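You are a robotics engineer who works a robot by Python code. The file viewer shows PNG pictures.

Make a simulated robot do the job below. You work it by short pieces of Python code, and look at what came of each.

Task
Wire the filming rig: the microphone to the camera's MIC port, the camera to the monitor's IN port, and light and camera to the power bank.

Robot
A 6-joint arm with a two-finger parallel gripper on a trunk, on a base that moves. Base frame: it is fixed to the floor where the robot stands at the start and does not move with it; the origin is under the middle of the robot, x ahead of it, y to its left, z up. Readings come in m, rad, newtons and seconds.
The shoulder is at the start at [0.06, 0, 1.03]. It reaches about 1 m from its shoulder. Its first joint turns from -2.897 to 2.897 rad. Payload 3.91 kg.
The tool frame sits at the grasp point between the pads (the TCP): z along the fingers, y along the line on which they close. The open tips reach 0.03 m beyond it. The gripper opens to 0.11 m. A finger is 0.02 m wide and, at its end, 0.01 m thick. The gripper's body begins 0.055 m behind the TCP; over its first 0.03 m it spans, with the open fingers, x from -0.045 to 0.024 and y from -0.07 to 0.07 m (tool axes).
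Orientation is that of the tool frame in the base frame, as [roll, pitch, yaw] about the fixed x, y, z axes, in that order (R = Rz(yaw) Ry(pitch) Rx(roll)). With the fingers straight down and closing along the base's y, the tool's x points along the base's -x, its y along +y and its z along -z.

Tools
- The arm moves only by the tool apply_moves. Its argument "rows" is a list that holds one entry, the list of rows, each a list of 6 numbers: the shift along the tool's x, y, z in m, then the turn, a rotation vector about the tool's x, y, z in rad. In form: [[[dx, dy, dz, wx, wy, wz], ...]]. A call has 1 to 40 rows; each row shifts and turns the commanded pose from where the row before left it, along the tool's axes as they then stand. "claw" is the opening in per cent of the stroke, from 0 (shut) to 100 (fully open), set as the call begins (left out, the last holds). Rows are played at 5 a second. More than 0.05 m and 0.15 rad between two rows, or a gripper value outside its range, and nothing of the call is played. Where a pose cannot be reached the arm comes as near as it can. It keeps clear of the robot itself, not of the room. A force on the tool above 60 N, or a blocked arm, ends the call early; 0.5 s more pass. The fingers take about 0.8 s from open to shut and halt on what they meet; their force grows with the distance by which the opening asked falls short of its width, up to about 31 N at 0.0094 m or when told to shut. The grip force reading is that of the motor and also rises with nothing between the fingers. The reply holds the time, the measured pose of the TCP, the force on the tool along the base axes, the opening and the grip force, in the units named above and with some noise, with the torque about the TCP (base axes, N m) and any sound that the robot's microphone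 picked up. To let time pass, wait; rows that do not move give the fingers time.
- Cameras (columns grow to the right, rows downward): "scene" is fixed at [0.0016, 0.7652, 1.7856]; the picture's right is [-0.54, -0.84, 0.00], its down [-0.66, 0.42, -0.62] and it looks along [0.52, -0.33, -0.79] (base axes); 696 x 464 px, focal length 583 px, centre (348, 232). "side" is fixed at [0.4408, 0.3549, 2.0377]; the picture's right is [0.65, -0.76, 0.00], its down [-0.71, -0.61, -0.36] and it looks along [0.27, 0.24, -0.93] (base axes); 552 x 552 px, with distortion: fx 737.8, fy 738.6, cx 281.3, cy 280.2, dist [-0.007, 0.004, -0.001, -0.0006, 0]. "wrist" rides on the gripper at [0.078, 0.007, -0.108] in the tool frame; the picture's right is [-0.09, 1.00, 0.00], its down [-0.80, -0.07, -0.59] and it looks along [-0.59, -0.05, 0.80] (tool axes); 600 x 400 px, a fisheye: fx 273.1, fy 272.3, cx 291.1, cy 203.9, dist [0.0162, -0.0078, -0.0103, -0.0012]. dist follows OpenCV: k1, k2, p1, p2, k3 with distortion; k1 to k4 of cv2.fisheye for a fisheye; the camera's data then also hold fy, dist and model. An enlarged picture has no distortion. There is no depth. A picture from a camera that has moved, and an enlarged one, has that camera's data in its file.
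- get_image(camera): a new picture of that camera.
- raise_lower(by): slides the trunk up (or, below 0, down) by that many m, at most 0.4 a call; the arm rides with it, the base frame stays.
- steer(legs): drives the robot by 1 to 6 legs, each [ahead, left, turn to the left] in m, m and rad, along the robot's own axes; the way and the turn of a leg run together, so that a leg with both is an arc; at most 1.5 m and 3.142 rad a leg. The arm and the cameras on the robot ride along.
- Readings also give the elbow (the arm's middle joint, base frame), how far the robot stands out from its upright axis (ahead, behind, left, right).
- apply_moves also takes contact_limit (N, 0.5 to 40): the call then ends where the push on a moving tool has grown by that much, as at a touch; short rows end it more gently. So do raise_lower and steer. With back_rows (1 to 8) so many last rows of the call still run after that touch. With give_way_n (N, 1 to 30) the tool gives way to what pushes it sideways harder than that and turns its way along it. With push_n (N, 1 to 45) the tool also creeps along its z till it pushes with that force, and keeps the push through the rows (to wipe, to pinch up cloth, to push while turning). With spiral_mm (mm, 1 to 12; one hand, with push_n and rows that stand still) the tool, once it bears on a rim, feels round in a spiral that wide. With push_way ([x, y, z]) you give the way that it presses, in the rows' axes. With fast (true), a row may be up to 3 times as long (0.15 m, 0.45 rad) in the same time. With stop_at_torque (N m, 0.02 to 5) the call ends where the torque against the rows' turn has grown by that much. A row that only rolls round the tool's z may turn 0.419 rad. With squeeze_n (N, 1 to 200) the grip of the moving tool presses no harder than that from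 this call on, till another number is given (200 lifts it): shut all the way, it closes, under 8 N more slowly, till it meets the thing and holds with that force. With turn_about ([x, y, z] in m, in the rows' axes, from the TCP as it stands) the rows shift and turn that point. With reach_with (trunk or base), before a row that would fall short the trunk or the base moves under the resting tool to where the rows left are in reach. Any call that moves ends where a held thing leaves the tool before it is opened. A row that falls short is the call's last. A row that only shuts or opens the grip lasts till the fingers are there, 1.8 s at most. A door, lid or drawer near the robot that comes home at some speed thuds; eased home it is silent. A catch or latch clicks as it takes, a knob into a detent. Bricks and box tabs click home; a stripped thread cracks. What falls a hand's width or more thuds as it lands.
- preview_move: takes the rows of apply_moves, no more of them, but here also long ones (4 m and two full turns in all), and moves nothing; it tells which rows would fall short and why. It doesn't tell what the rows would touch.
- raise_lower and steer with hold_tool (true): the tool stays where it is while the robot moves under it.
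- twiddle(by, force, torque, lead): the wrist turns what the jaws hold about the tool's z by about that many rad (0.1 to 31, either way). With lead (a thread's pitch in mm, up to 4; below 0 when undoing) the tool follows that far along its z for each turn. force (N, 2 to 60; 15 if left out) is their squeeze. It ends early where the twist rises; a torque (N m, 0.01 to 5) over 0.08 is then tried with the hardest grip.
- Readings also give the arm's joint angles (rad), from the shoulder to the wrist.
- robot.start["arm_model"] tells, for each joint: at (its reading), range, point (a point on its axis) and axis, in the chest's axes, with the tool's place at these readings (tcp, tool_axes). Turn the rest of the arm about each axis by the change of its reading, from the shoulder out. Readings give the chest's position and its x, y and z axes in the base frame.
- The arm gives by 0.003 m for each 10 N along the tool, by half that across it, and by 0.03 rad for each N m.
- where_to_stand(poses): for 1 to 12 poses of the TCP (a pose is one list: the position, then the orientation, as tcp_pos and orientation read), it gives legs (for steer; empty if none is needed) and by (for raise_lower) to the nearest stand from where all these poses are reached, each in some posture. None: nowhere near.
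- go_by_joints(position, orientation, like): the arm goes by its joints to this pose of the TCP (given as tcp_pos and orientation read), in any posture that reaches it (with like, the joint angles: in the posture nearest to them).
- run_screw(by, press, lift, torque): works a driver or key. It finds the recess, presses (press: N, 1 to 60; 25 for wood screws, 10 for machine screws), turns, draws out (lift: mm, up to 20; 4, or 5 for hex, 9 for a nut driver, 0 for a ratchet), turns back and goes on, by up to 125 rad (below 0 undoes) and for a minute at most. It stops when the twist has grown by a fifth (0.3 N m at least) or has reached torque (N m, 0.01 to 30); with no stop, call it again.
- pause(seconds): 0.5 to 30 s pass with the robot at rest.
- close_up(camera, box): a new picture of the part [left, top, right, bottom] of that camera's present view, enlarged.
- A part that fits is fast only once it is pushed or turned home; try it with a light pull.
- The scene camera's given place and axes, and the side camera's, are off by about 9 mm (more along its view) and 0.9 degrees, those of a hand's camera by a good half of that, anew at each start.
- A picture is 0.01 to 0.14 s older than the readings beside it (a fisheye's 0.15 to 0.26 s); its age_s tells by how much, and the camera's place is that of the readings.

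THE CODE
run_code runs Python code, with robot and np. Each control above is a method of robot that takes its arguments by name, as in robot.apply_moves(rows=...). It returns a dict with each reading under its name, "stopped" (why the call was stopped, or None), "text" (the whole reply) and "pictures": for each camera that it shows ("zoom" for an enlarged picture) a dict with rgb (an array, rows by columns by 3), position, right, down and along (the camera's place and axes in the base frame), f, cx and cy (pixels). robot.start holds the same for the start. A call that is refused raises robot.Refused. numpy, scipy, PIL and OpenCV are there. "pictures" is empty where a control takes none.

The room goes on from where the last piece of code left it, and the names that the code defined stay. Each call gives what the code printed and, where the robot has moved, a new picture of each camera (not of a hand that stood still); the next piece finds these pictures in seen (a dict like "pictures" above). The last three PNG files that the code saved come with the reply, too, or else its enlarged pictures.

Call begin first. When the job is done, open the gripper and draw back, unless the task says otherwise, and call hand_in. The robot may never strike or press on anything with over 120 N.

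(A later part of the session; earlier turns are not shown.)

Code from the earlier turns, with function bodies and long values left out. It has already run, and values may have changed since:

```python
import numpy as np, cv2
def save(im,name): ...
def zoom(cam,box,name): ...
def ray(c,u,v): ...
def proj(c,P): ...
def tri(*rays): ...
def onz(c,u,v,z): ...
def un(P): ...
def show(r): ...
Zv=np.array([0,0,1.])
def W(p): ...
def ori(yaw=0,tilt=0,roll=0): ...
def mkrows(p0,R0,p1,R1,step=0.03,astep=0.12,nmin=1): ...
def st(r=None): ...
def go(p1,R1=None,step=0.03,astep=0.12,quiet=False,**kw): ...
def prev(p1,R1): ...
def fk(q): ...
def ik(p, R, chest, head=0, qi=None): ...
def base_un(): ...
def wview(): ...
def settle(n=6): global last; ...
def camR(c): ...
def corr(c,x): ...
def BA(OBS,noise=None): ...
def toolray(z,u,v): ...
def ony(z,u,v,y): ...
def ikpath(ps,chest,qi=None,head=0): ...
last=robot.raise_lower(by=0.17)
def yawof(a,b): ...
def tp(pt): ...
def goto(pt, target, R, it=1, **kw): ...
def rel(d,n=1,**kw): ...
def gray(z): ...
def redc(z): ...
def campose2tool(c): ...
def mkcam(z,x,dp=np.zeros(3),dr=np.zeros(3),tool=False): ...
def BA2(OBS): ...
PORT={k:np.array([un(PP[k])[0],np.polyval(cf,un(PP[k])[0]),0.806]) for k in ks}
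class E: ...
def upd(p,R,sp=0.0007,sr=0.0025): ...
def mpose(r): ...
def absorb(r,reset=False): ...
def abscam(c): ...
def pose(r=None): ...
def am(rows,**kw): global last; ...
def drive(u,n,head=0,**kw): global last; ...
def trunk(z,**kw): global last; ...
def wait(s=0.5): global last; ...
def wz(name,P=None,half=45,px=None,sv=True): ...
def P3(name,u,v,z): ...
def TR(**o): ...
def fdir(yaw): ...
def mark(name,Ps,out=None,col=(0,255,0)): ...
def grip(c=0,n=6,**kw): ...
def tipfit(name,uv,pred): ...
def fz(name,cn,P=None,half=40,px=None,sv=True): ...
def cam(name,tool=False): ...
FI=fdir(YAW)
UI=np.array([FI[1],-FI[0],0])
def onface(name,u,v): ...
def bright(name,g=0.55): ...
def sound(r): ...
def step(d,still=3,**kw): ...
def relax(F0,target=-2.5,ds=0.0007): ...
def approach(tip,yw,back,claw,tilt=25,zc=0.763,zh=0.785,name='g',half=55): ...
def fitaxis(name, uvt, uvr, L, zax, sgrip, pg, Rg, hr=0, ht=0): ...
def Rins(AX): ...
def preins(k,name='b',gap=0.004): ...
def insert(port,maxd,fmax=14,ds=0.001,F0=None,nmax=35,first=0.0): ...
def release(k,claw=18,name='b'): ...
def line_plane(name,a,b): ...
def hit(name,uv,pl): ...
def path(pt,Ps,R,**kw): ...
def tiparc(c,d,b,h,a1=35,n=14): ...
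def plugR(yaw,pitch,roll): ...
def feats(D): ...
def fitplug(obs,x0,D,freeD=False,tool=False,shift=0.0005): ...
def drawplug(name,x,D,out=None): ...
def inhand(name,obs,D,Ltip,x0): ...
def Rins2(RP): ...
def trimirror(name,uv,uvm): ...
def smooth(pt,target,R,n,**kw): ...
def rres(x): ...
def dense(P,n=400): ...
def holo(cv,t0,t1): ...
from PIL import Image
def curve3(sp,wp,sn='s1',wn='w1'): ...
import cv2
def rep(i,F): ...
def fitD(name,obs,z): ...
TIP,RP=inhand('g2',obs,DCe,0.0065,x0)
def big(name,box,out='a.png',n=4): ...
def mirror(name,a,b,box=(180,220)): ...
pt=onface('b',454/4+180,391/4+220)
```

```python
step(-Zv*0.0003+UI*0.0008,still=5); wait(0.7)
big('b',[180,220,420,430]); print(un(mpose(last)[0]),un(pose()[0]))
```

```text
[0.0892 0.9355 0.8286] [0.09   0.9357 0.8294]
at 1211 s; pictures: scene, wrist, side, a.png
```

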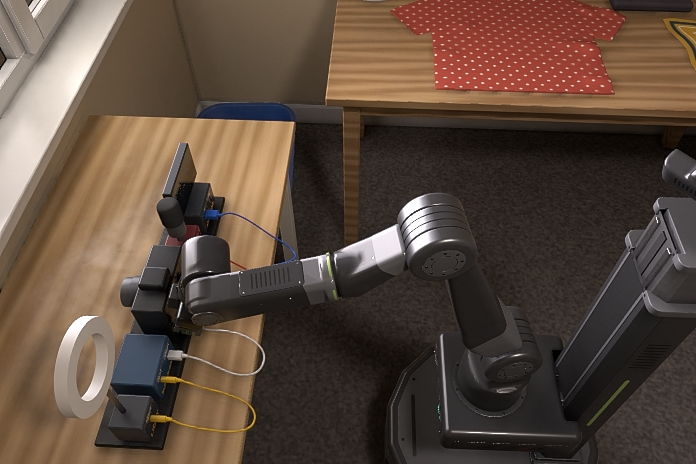

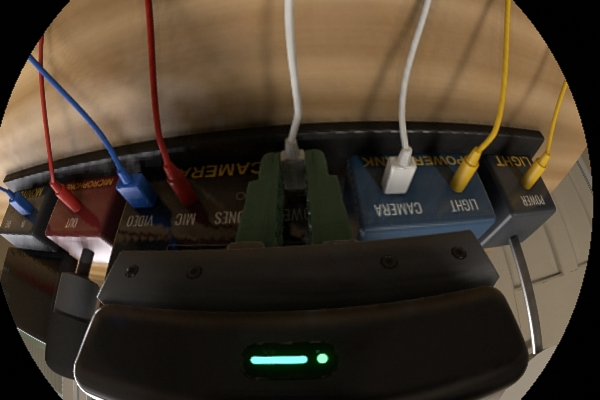

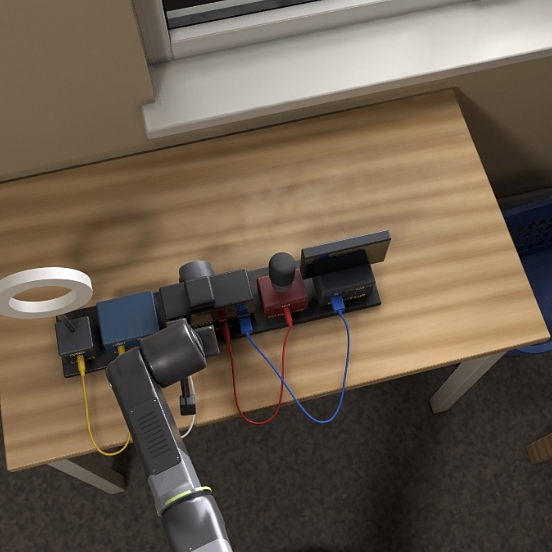

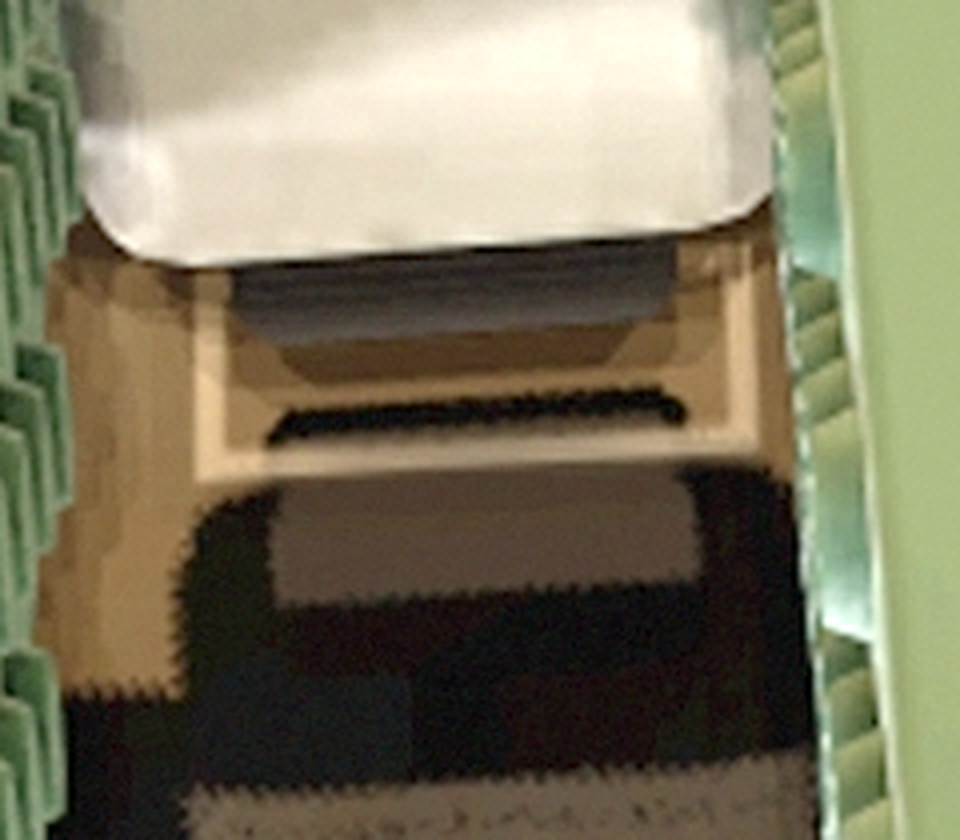

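```python
p,R=mpose(last); pt=un(p+R@TIP)+FI*0.0015
F0=insert(pt,0.012,fmax=17,first=0.0)
wz('b',PORT['CPW'],34); bright('b')
```

```text
0 depth 0.6 lat 1.5 2.4 Fax -0.2 Fu -0.5 Fz -1.3 w 0.0118 [] 
1 depth 1.1 lat 1.4 2.5 Fax 1.7 Fu 0.1 Fz -3.0 w 0.0118 [] 
2 depth 2.1 lat 1.1 -0.6 Fax 3.3 Fu 1.1 Fz -1.6 w 0.0118 [] 
3 depth 2.2 lat 1.1 -0.6 Fax 4.2 Fu 1.2 Fz -3.2 w 0.0118 [] 
4 depth 2.9 lat 1.0 1.1 Fax 5.8 Fu 1.0 Fz -1.3 w 0.0118 [] 
5 depth 3.5 lat -0.3 0.6 Fax 6.0 Fu -0.6 Fz -1.3 w 0.0118 [] 
6 depth 3.6 lat -0.3 0.6 Fax 7.3 Fu 0.4 Fz -0.7 w 0.0118 [] 
7 depth 3.8 lat 1.4 0.3 Fax 7.3 Fu 1.6 Fz -1.6 w 0.0118 [] 
8 depth 4.7 lat 0.7 0.3 Fax 9.3 Fu 0.8 Fz -1.0 w 0.0118 [] 
9 depth 6.8 lat 1.1 1.1 Fax 7.3 Fu 0.4 Fz -0.2 w 0.0118 ['heard: snap'] 
10 depth 6.8 lat 1.1 1.1 Fax 7.9 Fu -0.0 Fz -0.9 w 0.0118 [] 
11 depth 7.3 lat 1.1 1.1 Fax 8.6 Fu -0.6 Fz -0.7 w 0.0118 [] 
12 depth 7.7 lat -0.3 -0.7 Fax 9.2 Fu -0.4 Fz -0.8 w 0.0118 [] 
13 depth 7.8 lat -0.4 -0.7 Fax 15.1 Fu -0.8 Fz -1.1 w 0.0118 [] 
14 depth 7.9 lat -0.5 -0.7 Fax 17.4 Fu 0.7 Fz -1.1 w 0.0118 []
at 1229 s; pictures: scene, wrist, side, b.png
```

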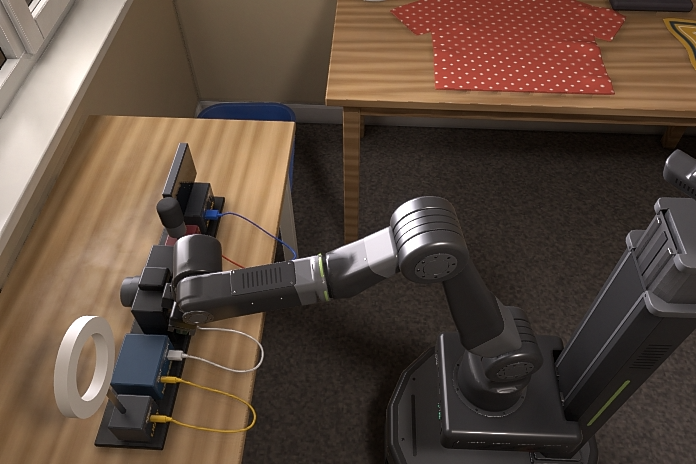

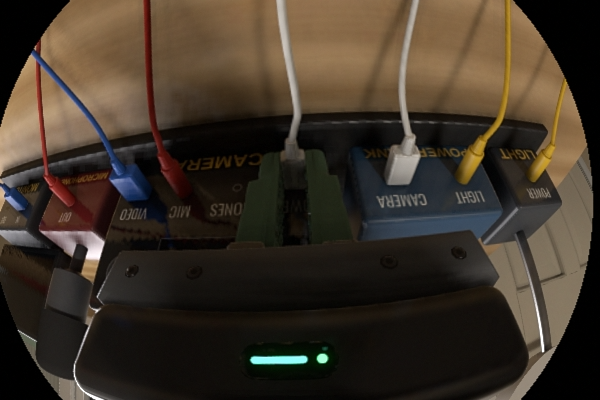

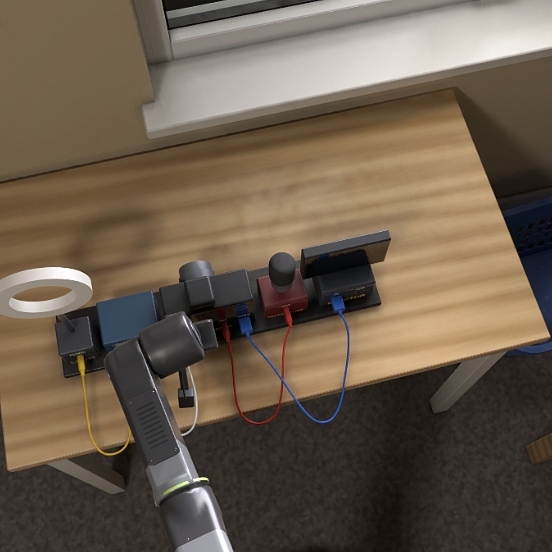

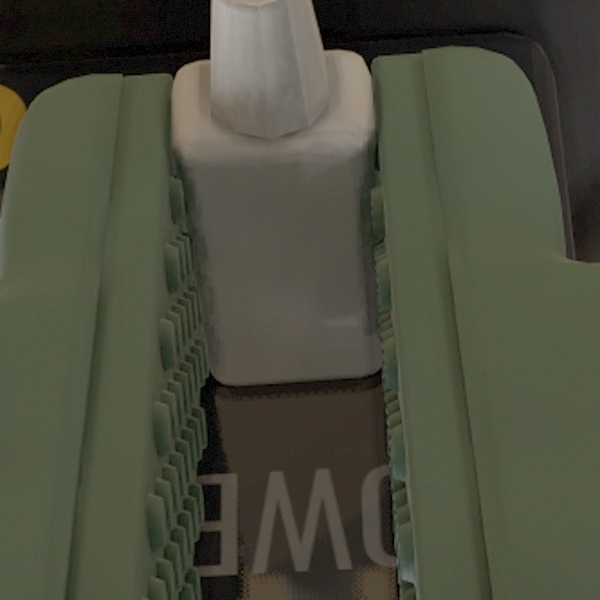

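```python
release('CPW',claw=19)
```

```text
Fax 10.3 [ -0.7 -10.3  -0.6] []
Fax 3.2 [-0.5 -3.1 -0.3] []
Fax 0.0 [-2.4 -0.  -0.4] []
Fax -0.7 [-2.9  0.8  0.1] []
Fax -3.2 [-2.2  3.2 -1.4] []
t 1237.6 tcp [0.09   0.9427 0.829 ] F [ 0.3 -0.1  0. ] Tq [-0.    0.02 -0.06] w 0.0207 ff 0.1 stop None
t 1239.1 tcp [0.0898 0.928  0.8589] F [ 0.5 -0.7  0. ] Tq [-0.01  0.01  0.02] w 0.0207 ff 0.1 stop None
t 1240.0 tcp [0.0895 0.9032 0.8887] F [0.  0.3 0.5] Tq [-0.03  0.01 -0.01] w 0.0207 ff 0.1 stop None
at 1241 s; pictures: scene, wrist, side, b.png, c.png
```

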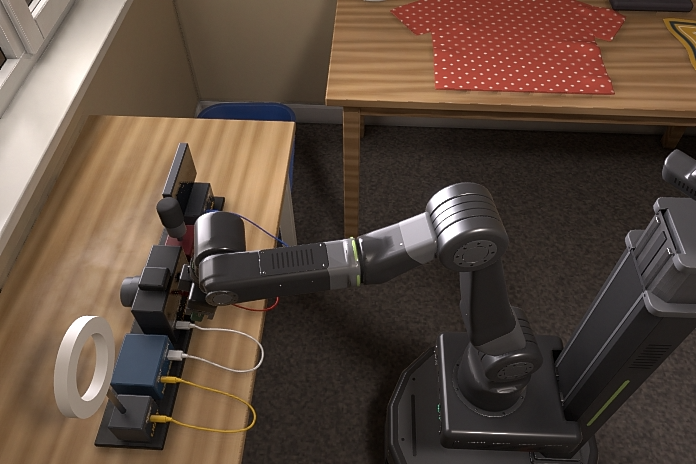

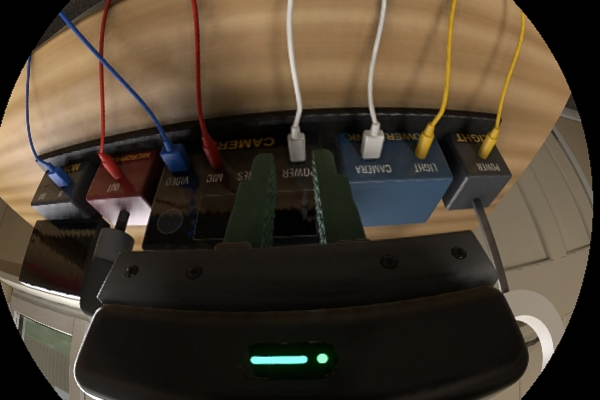

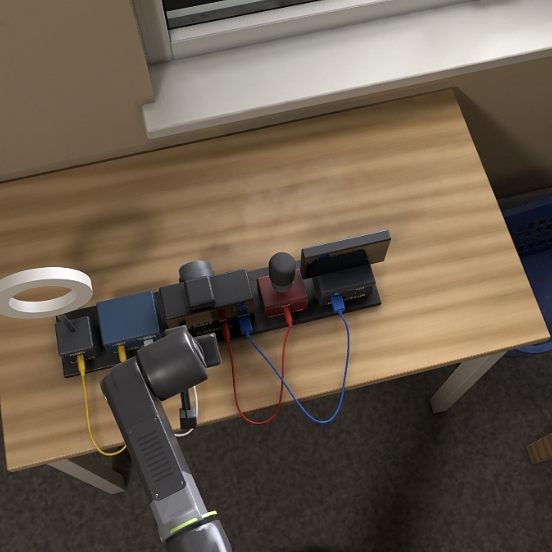

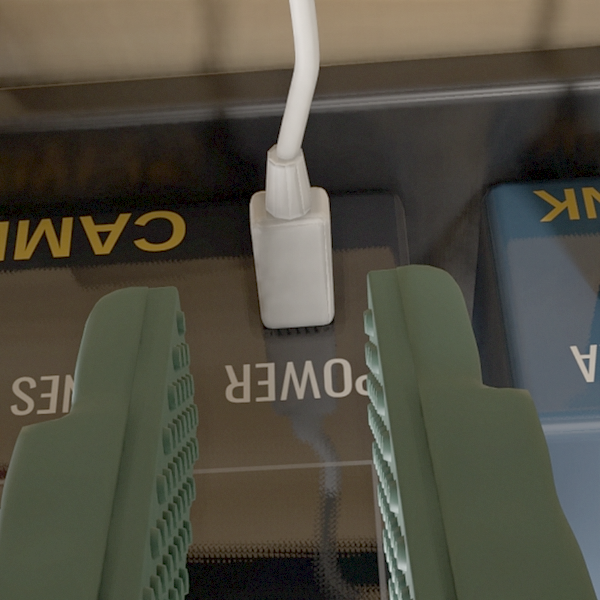

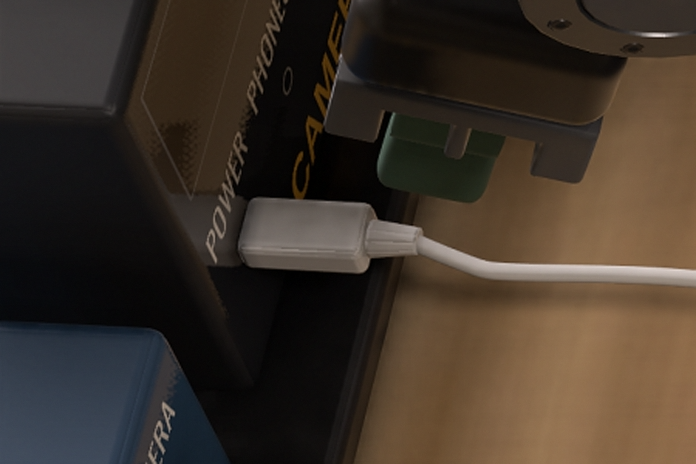

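```python
go([0.10,0.84,0.95],ori(0,15),step=0.02)
go([0.12,0.70,1.0],ori(0,10),step=0.03,claw=100); wait(3)
print(PORT.keys())
tiles=[]
for k,P in PORT.items():
    z=fz('c','scene',P-FI*0.012,14,sv=False); a=np.array(Image.fromarray(z['rgb']).resize((450,300),Image.LANCZOS)).copy()
    a=np.clip((a/255.)**0.7*255,0,255).astype(np.uint8); cv2.putText(a,k,(5,22),cv2.FONT_HERSHEY_SIMPLEX,0.7,(0,255,0),2); tiles.append(a)
while len(tiles)%3: tiles.append(np.zeros_like(tiles[0]))
save(np.vstack([np.hstack(tiles[i:i+3]) for i in range(0,len(tiles),3)]),'sheet.png')
fz('d1','side',np.array([0.02,0.95,0.80]),85); fz('s1','side',np.array([0.27,0.95,0.80]),85)
```

```text
t 1242.0 tcp [0.1003 0.8405 0.9503] F [ 0.3 -1.3  0.5] Tq [-0.   -0.01 -0.01] w 0.0207 ff 0.1 stop None
   err [0.2749 0.5183 0.2552] [ 0.03 -0.03 -0.02]
t 1244.2 tcp [0.121  0.6994 1.0001] F [ 0.6 -0.4  0.1] Tq [-0.01  0.01 -0.03] w 0.1094 ff 0.0 stop None
   err [ 0.9803 -0.6398  0.126 ] [ 0.03 -0.03 -0.02]
dict_keys(['LPW', 'BL', 'BCAM', 'CPW', 'PH', 'MIC', 'VID', 'MOUT', 'IN'])
at 1247 s; pictures: scene, wrist, side, sheet.png, d1.png, s1.png
```

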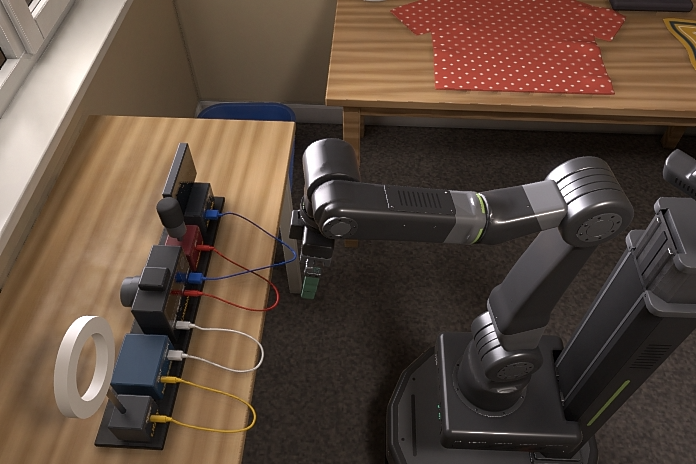

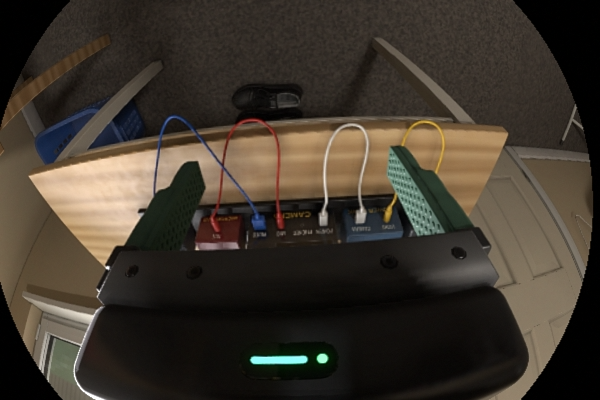

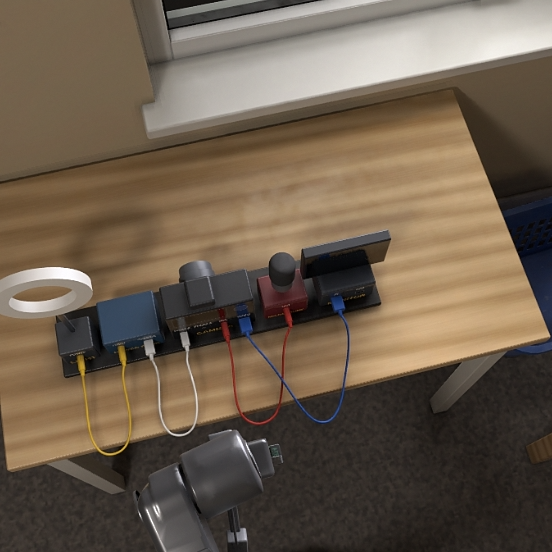

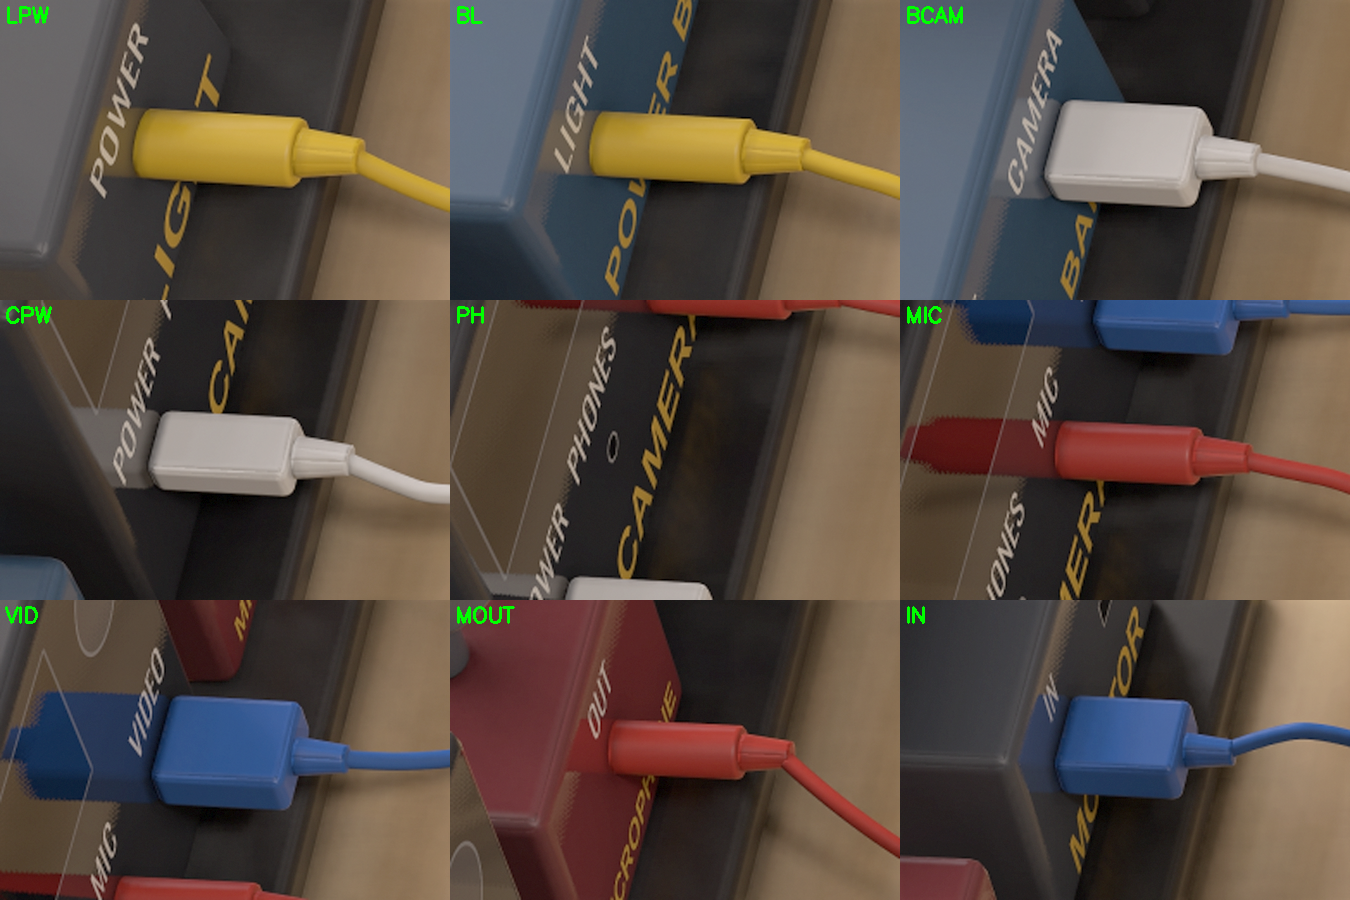

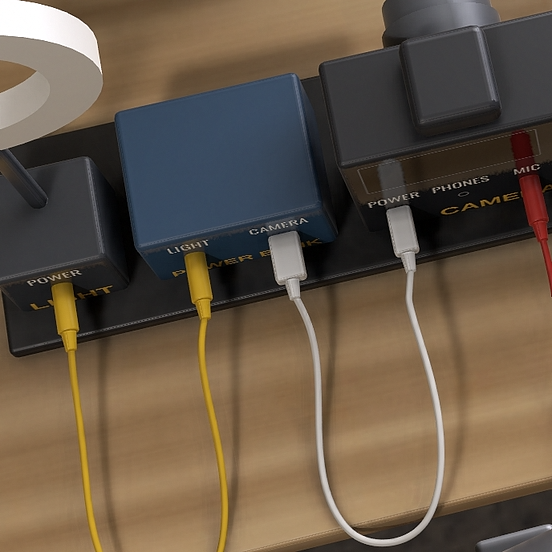

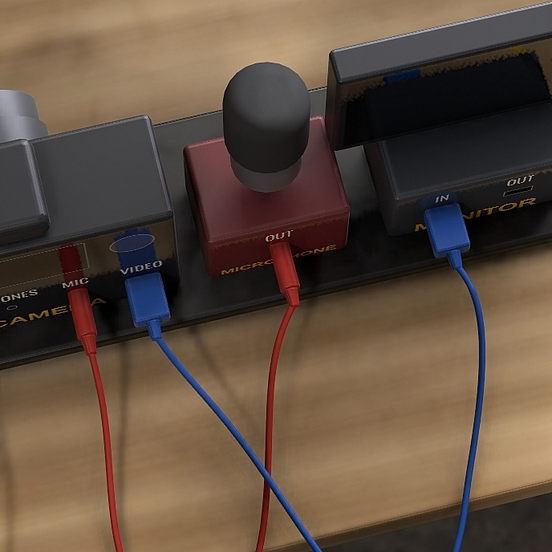

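Request:
hand_in()

```text
Handed in.
```

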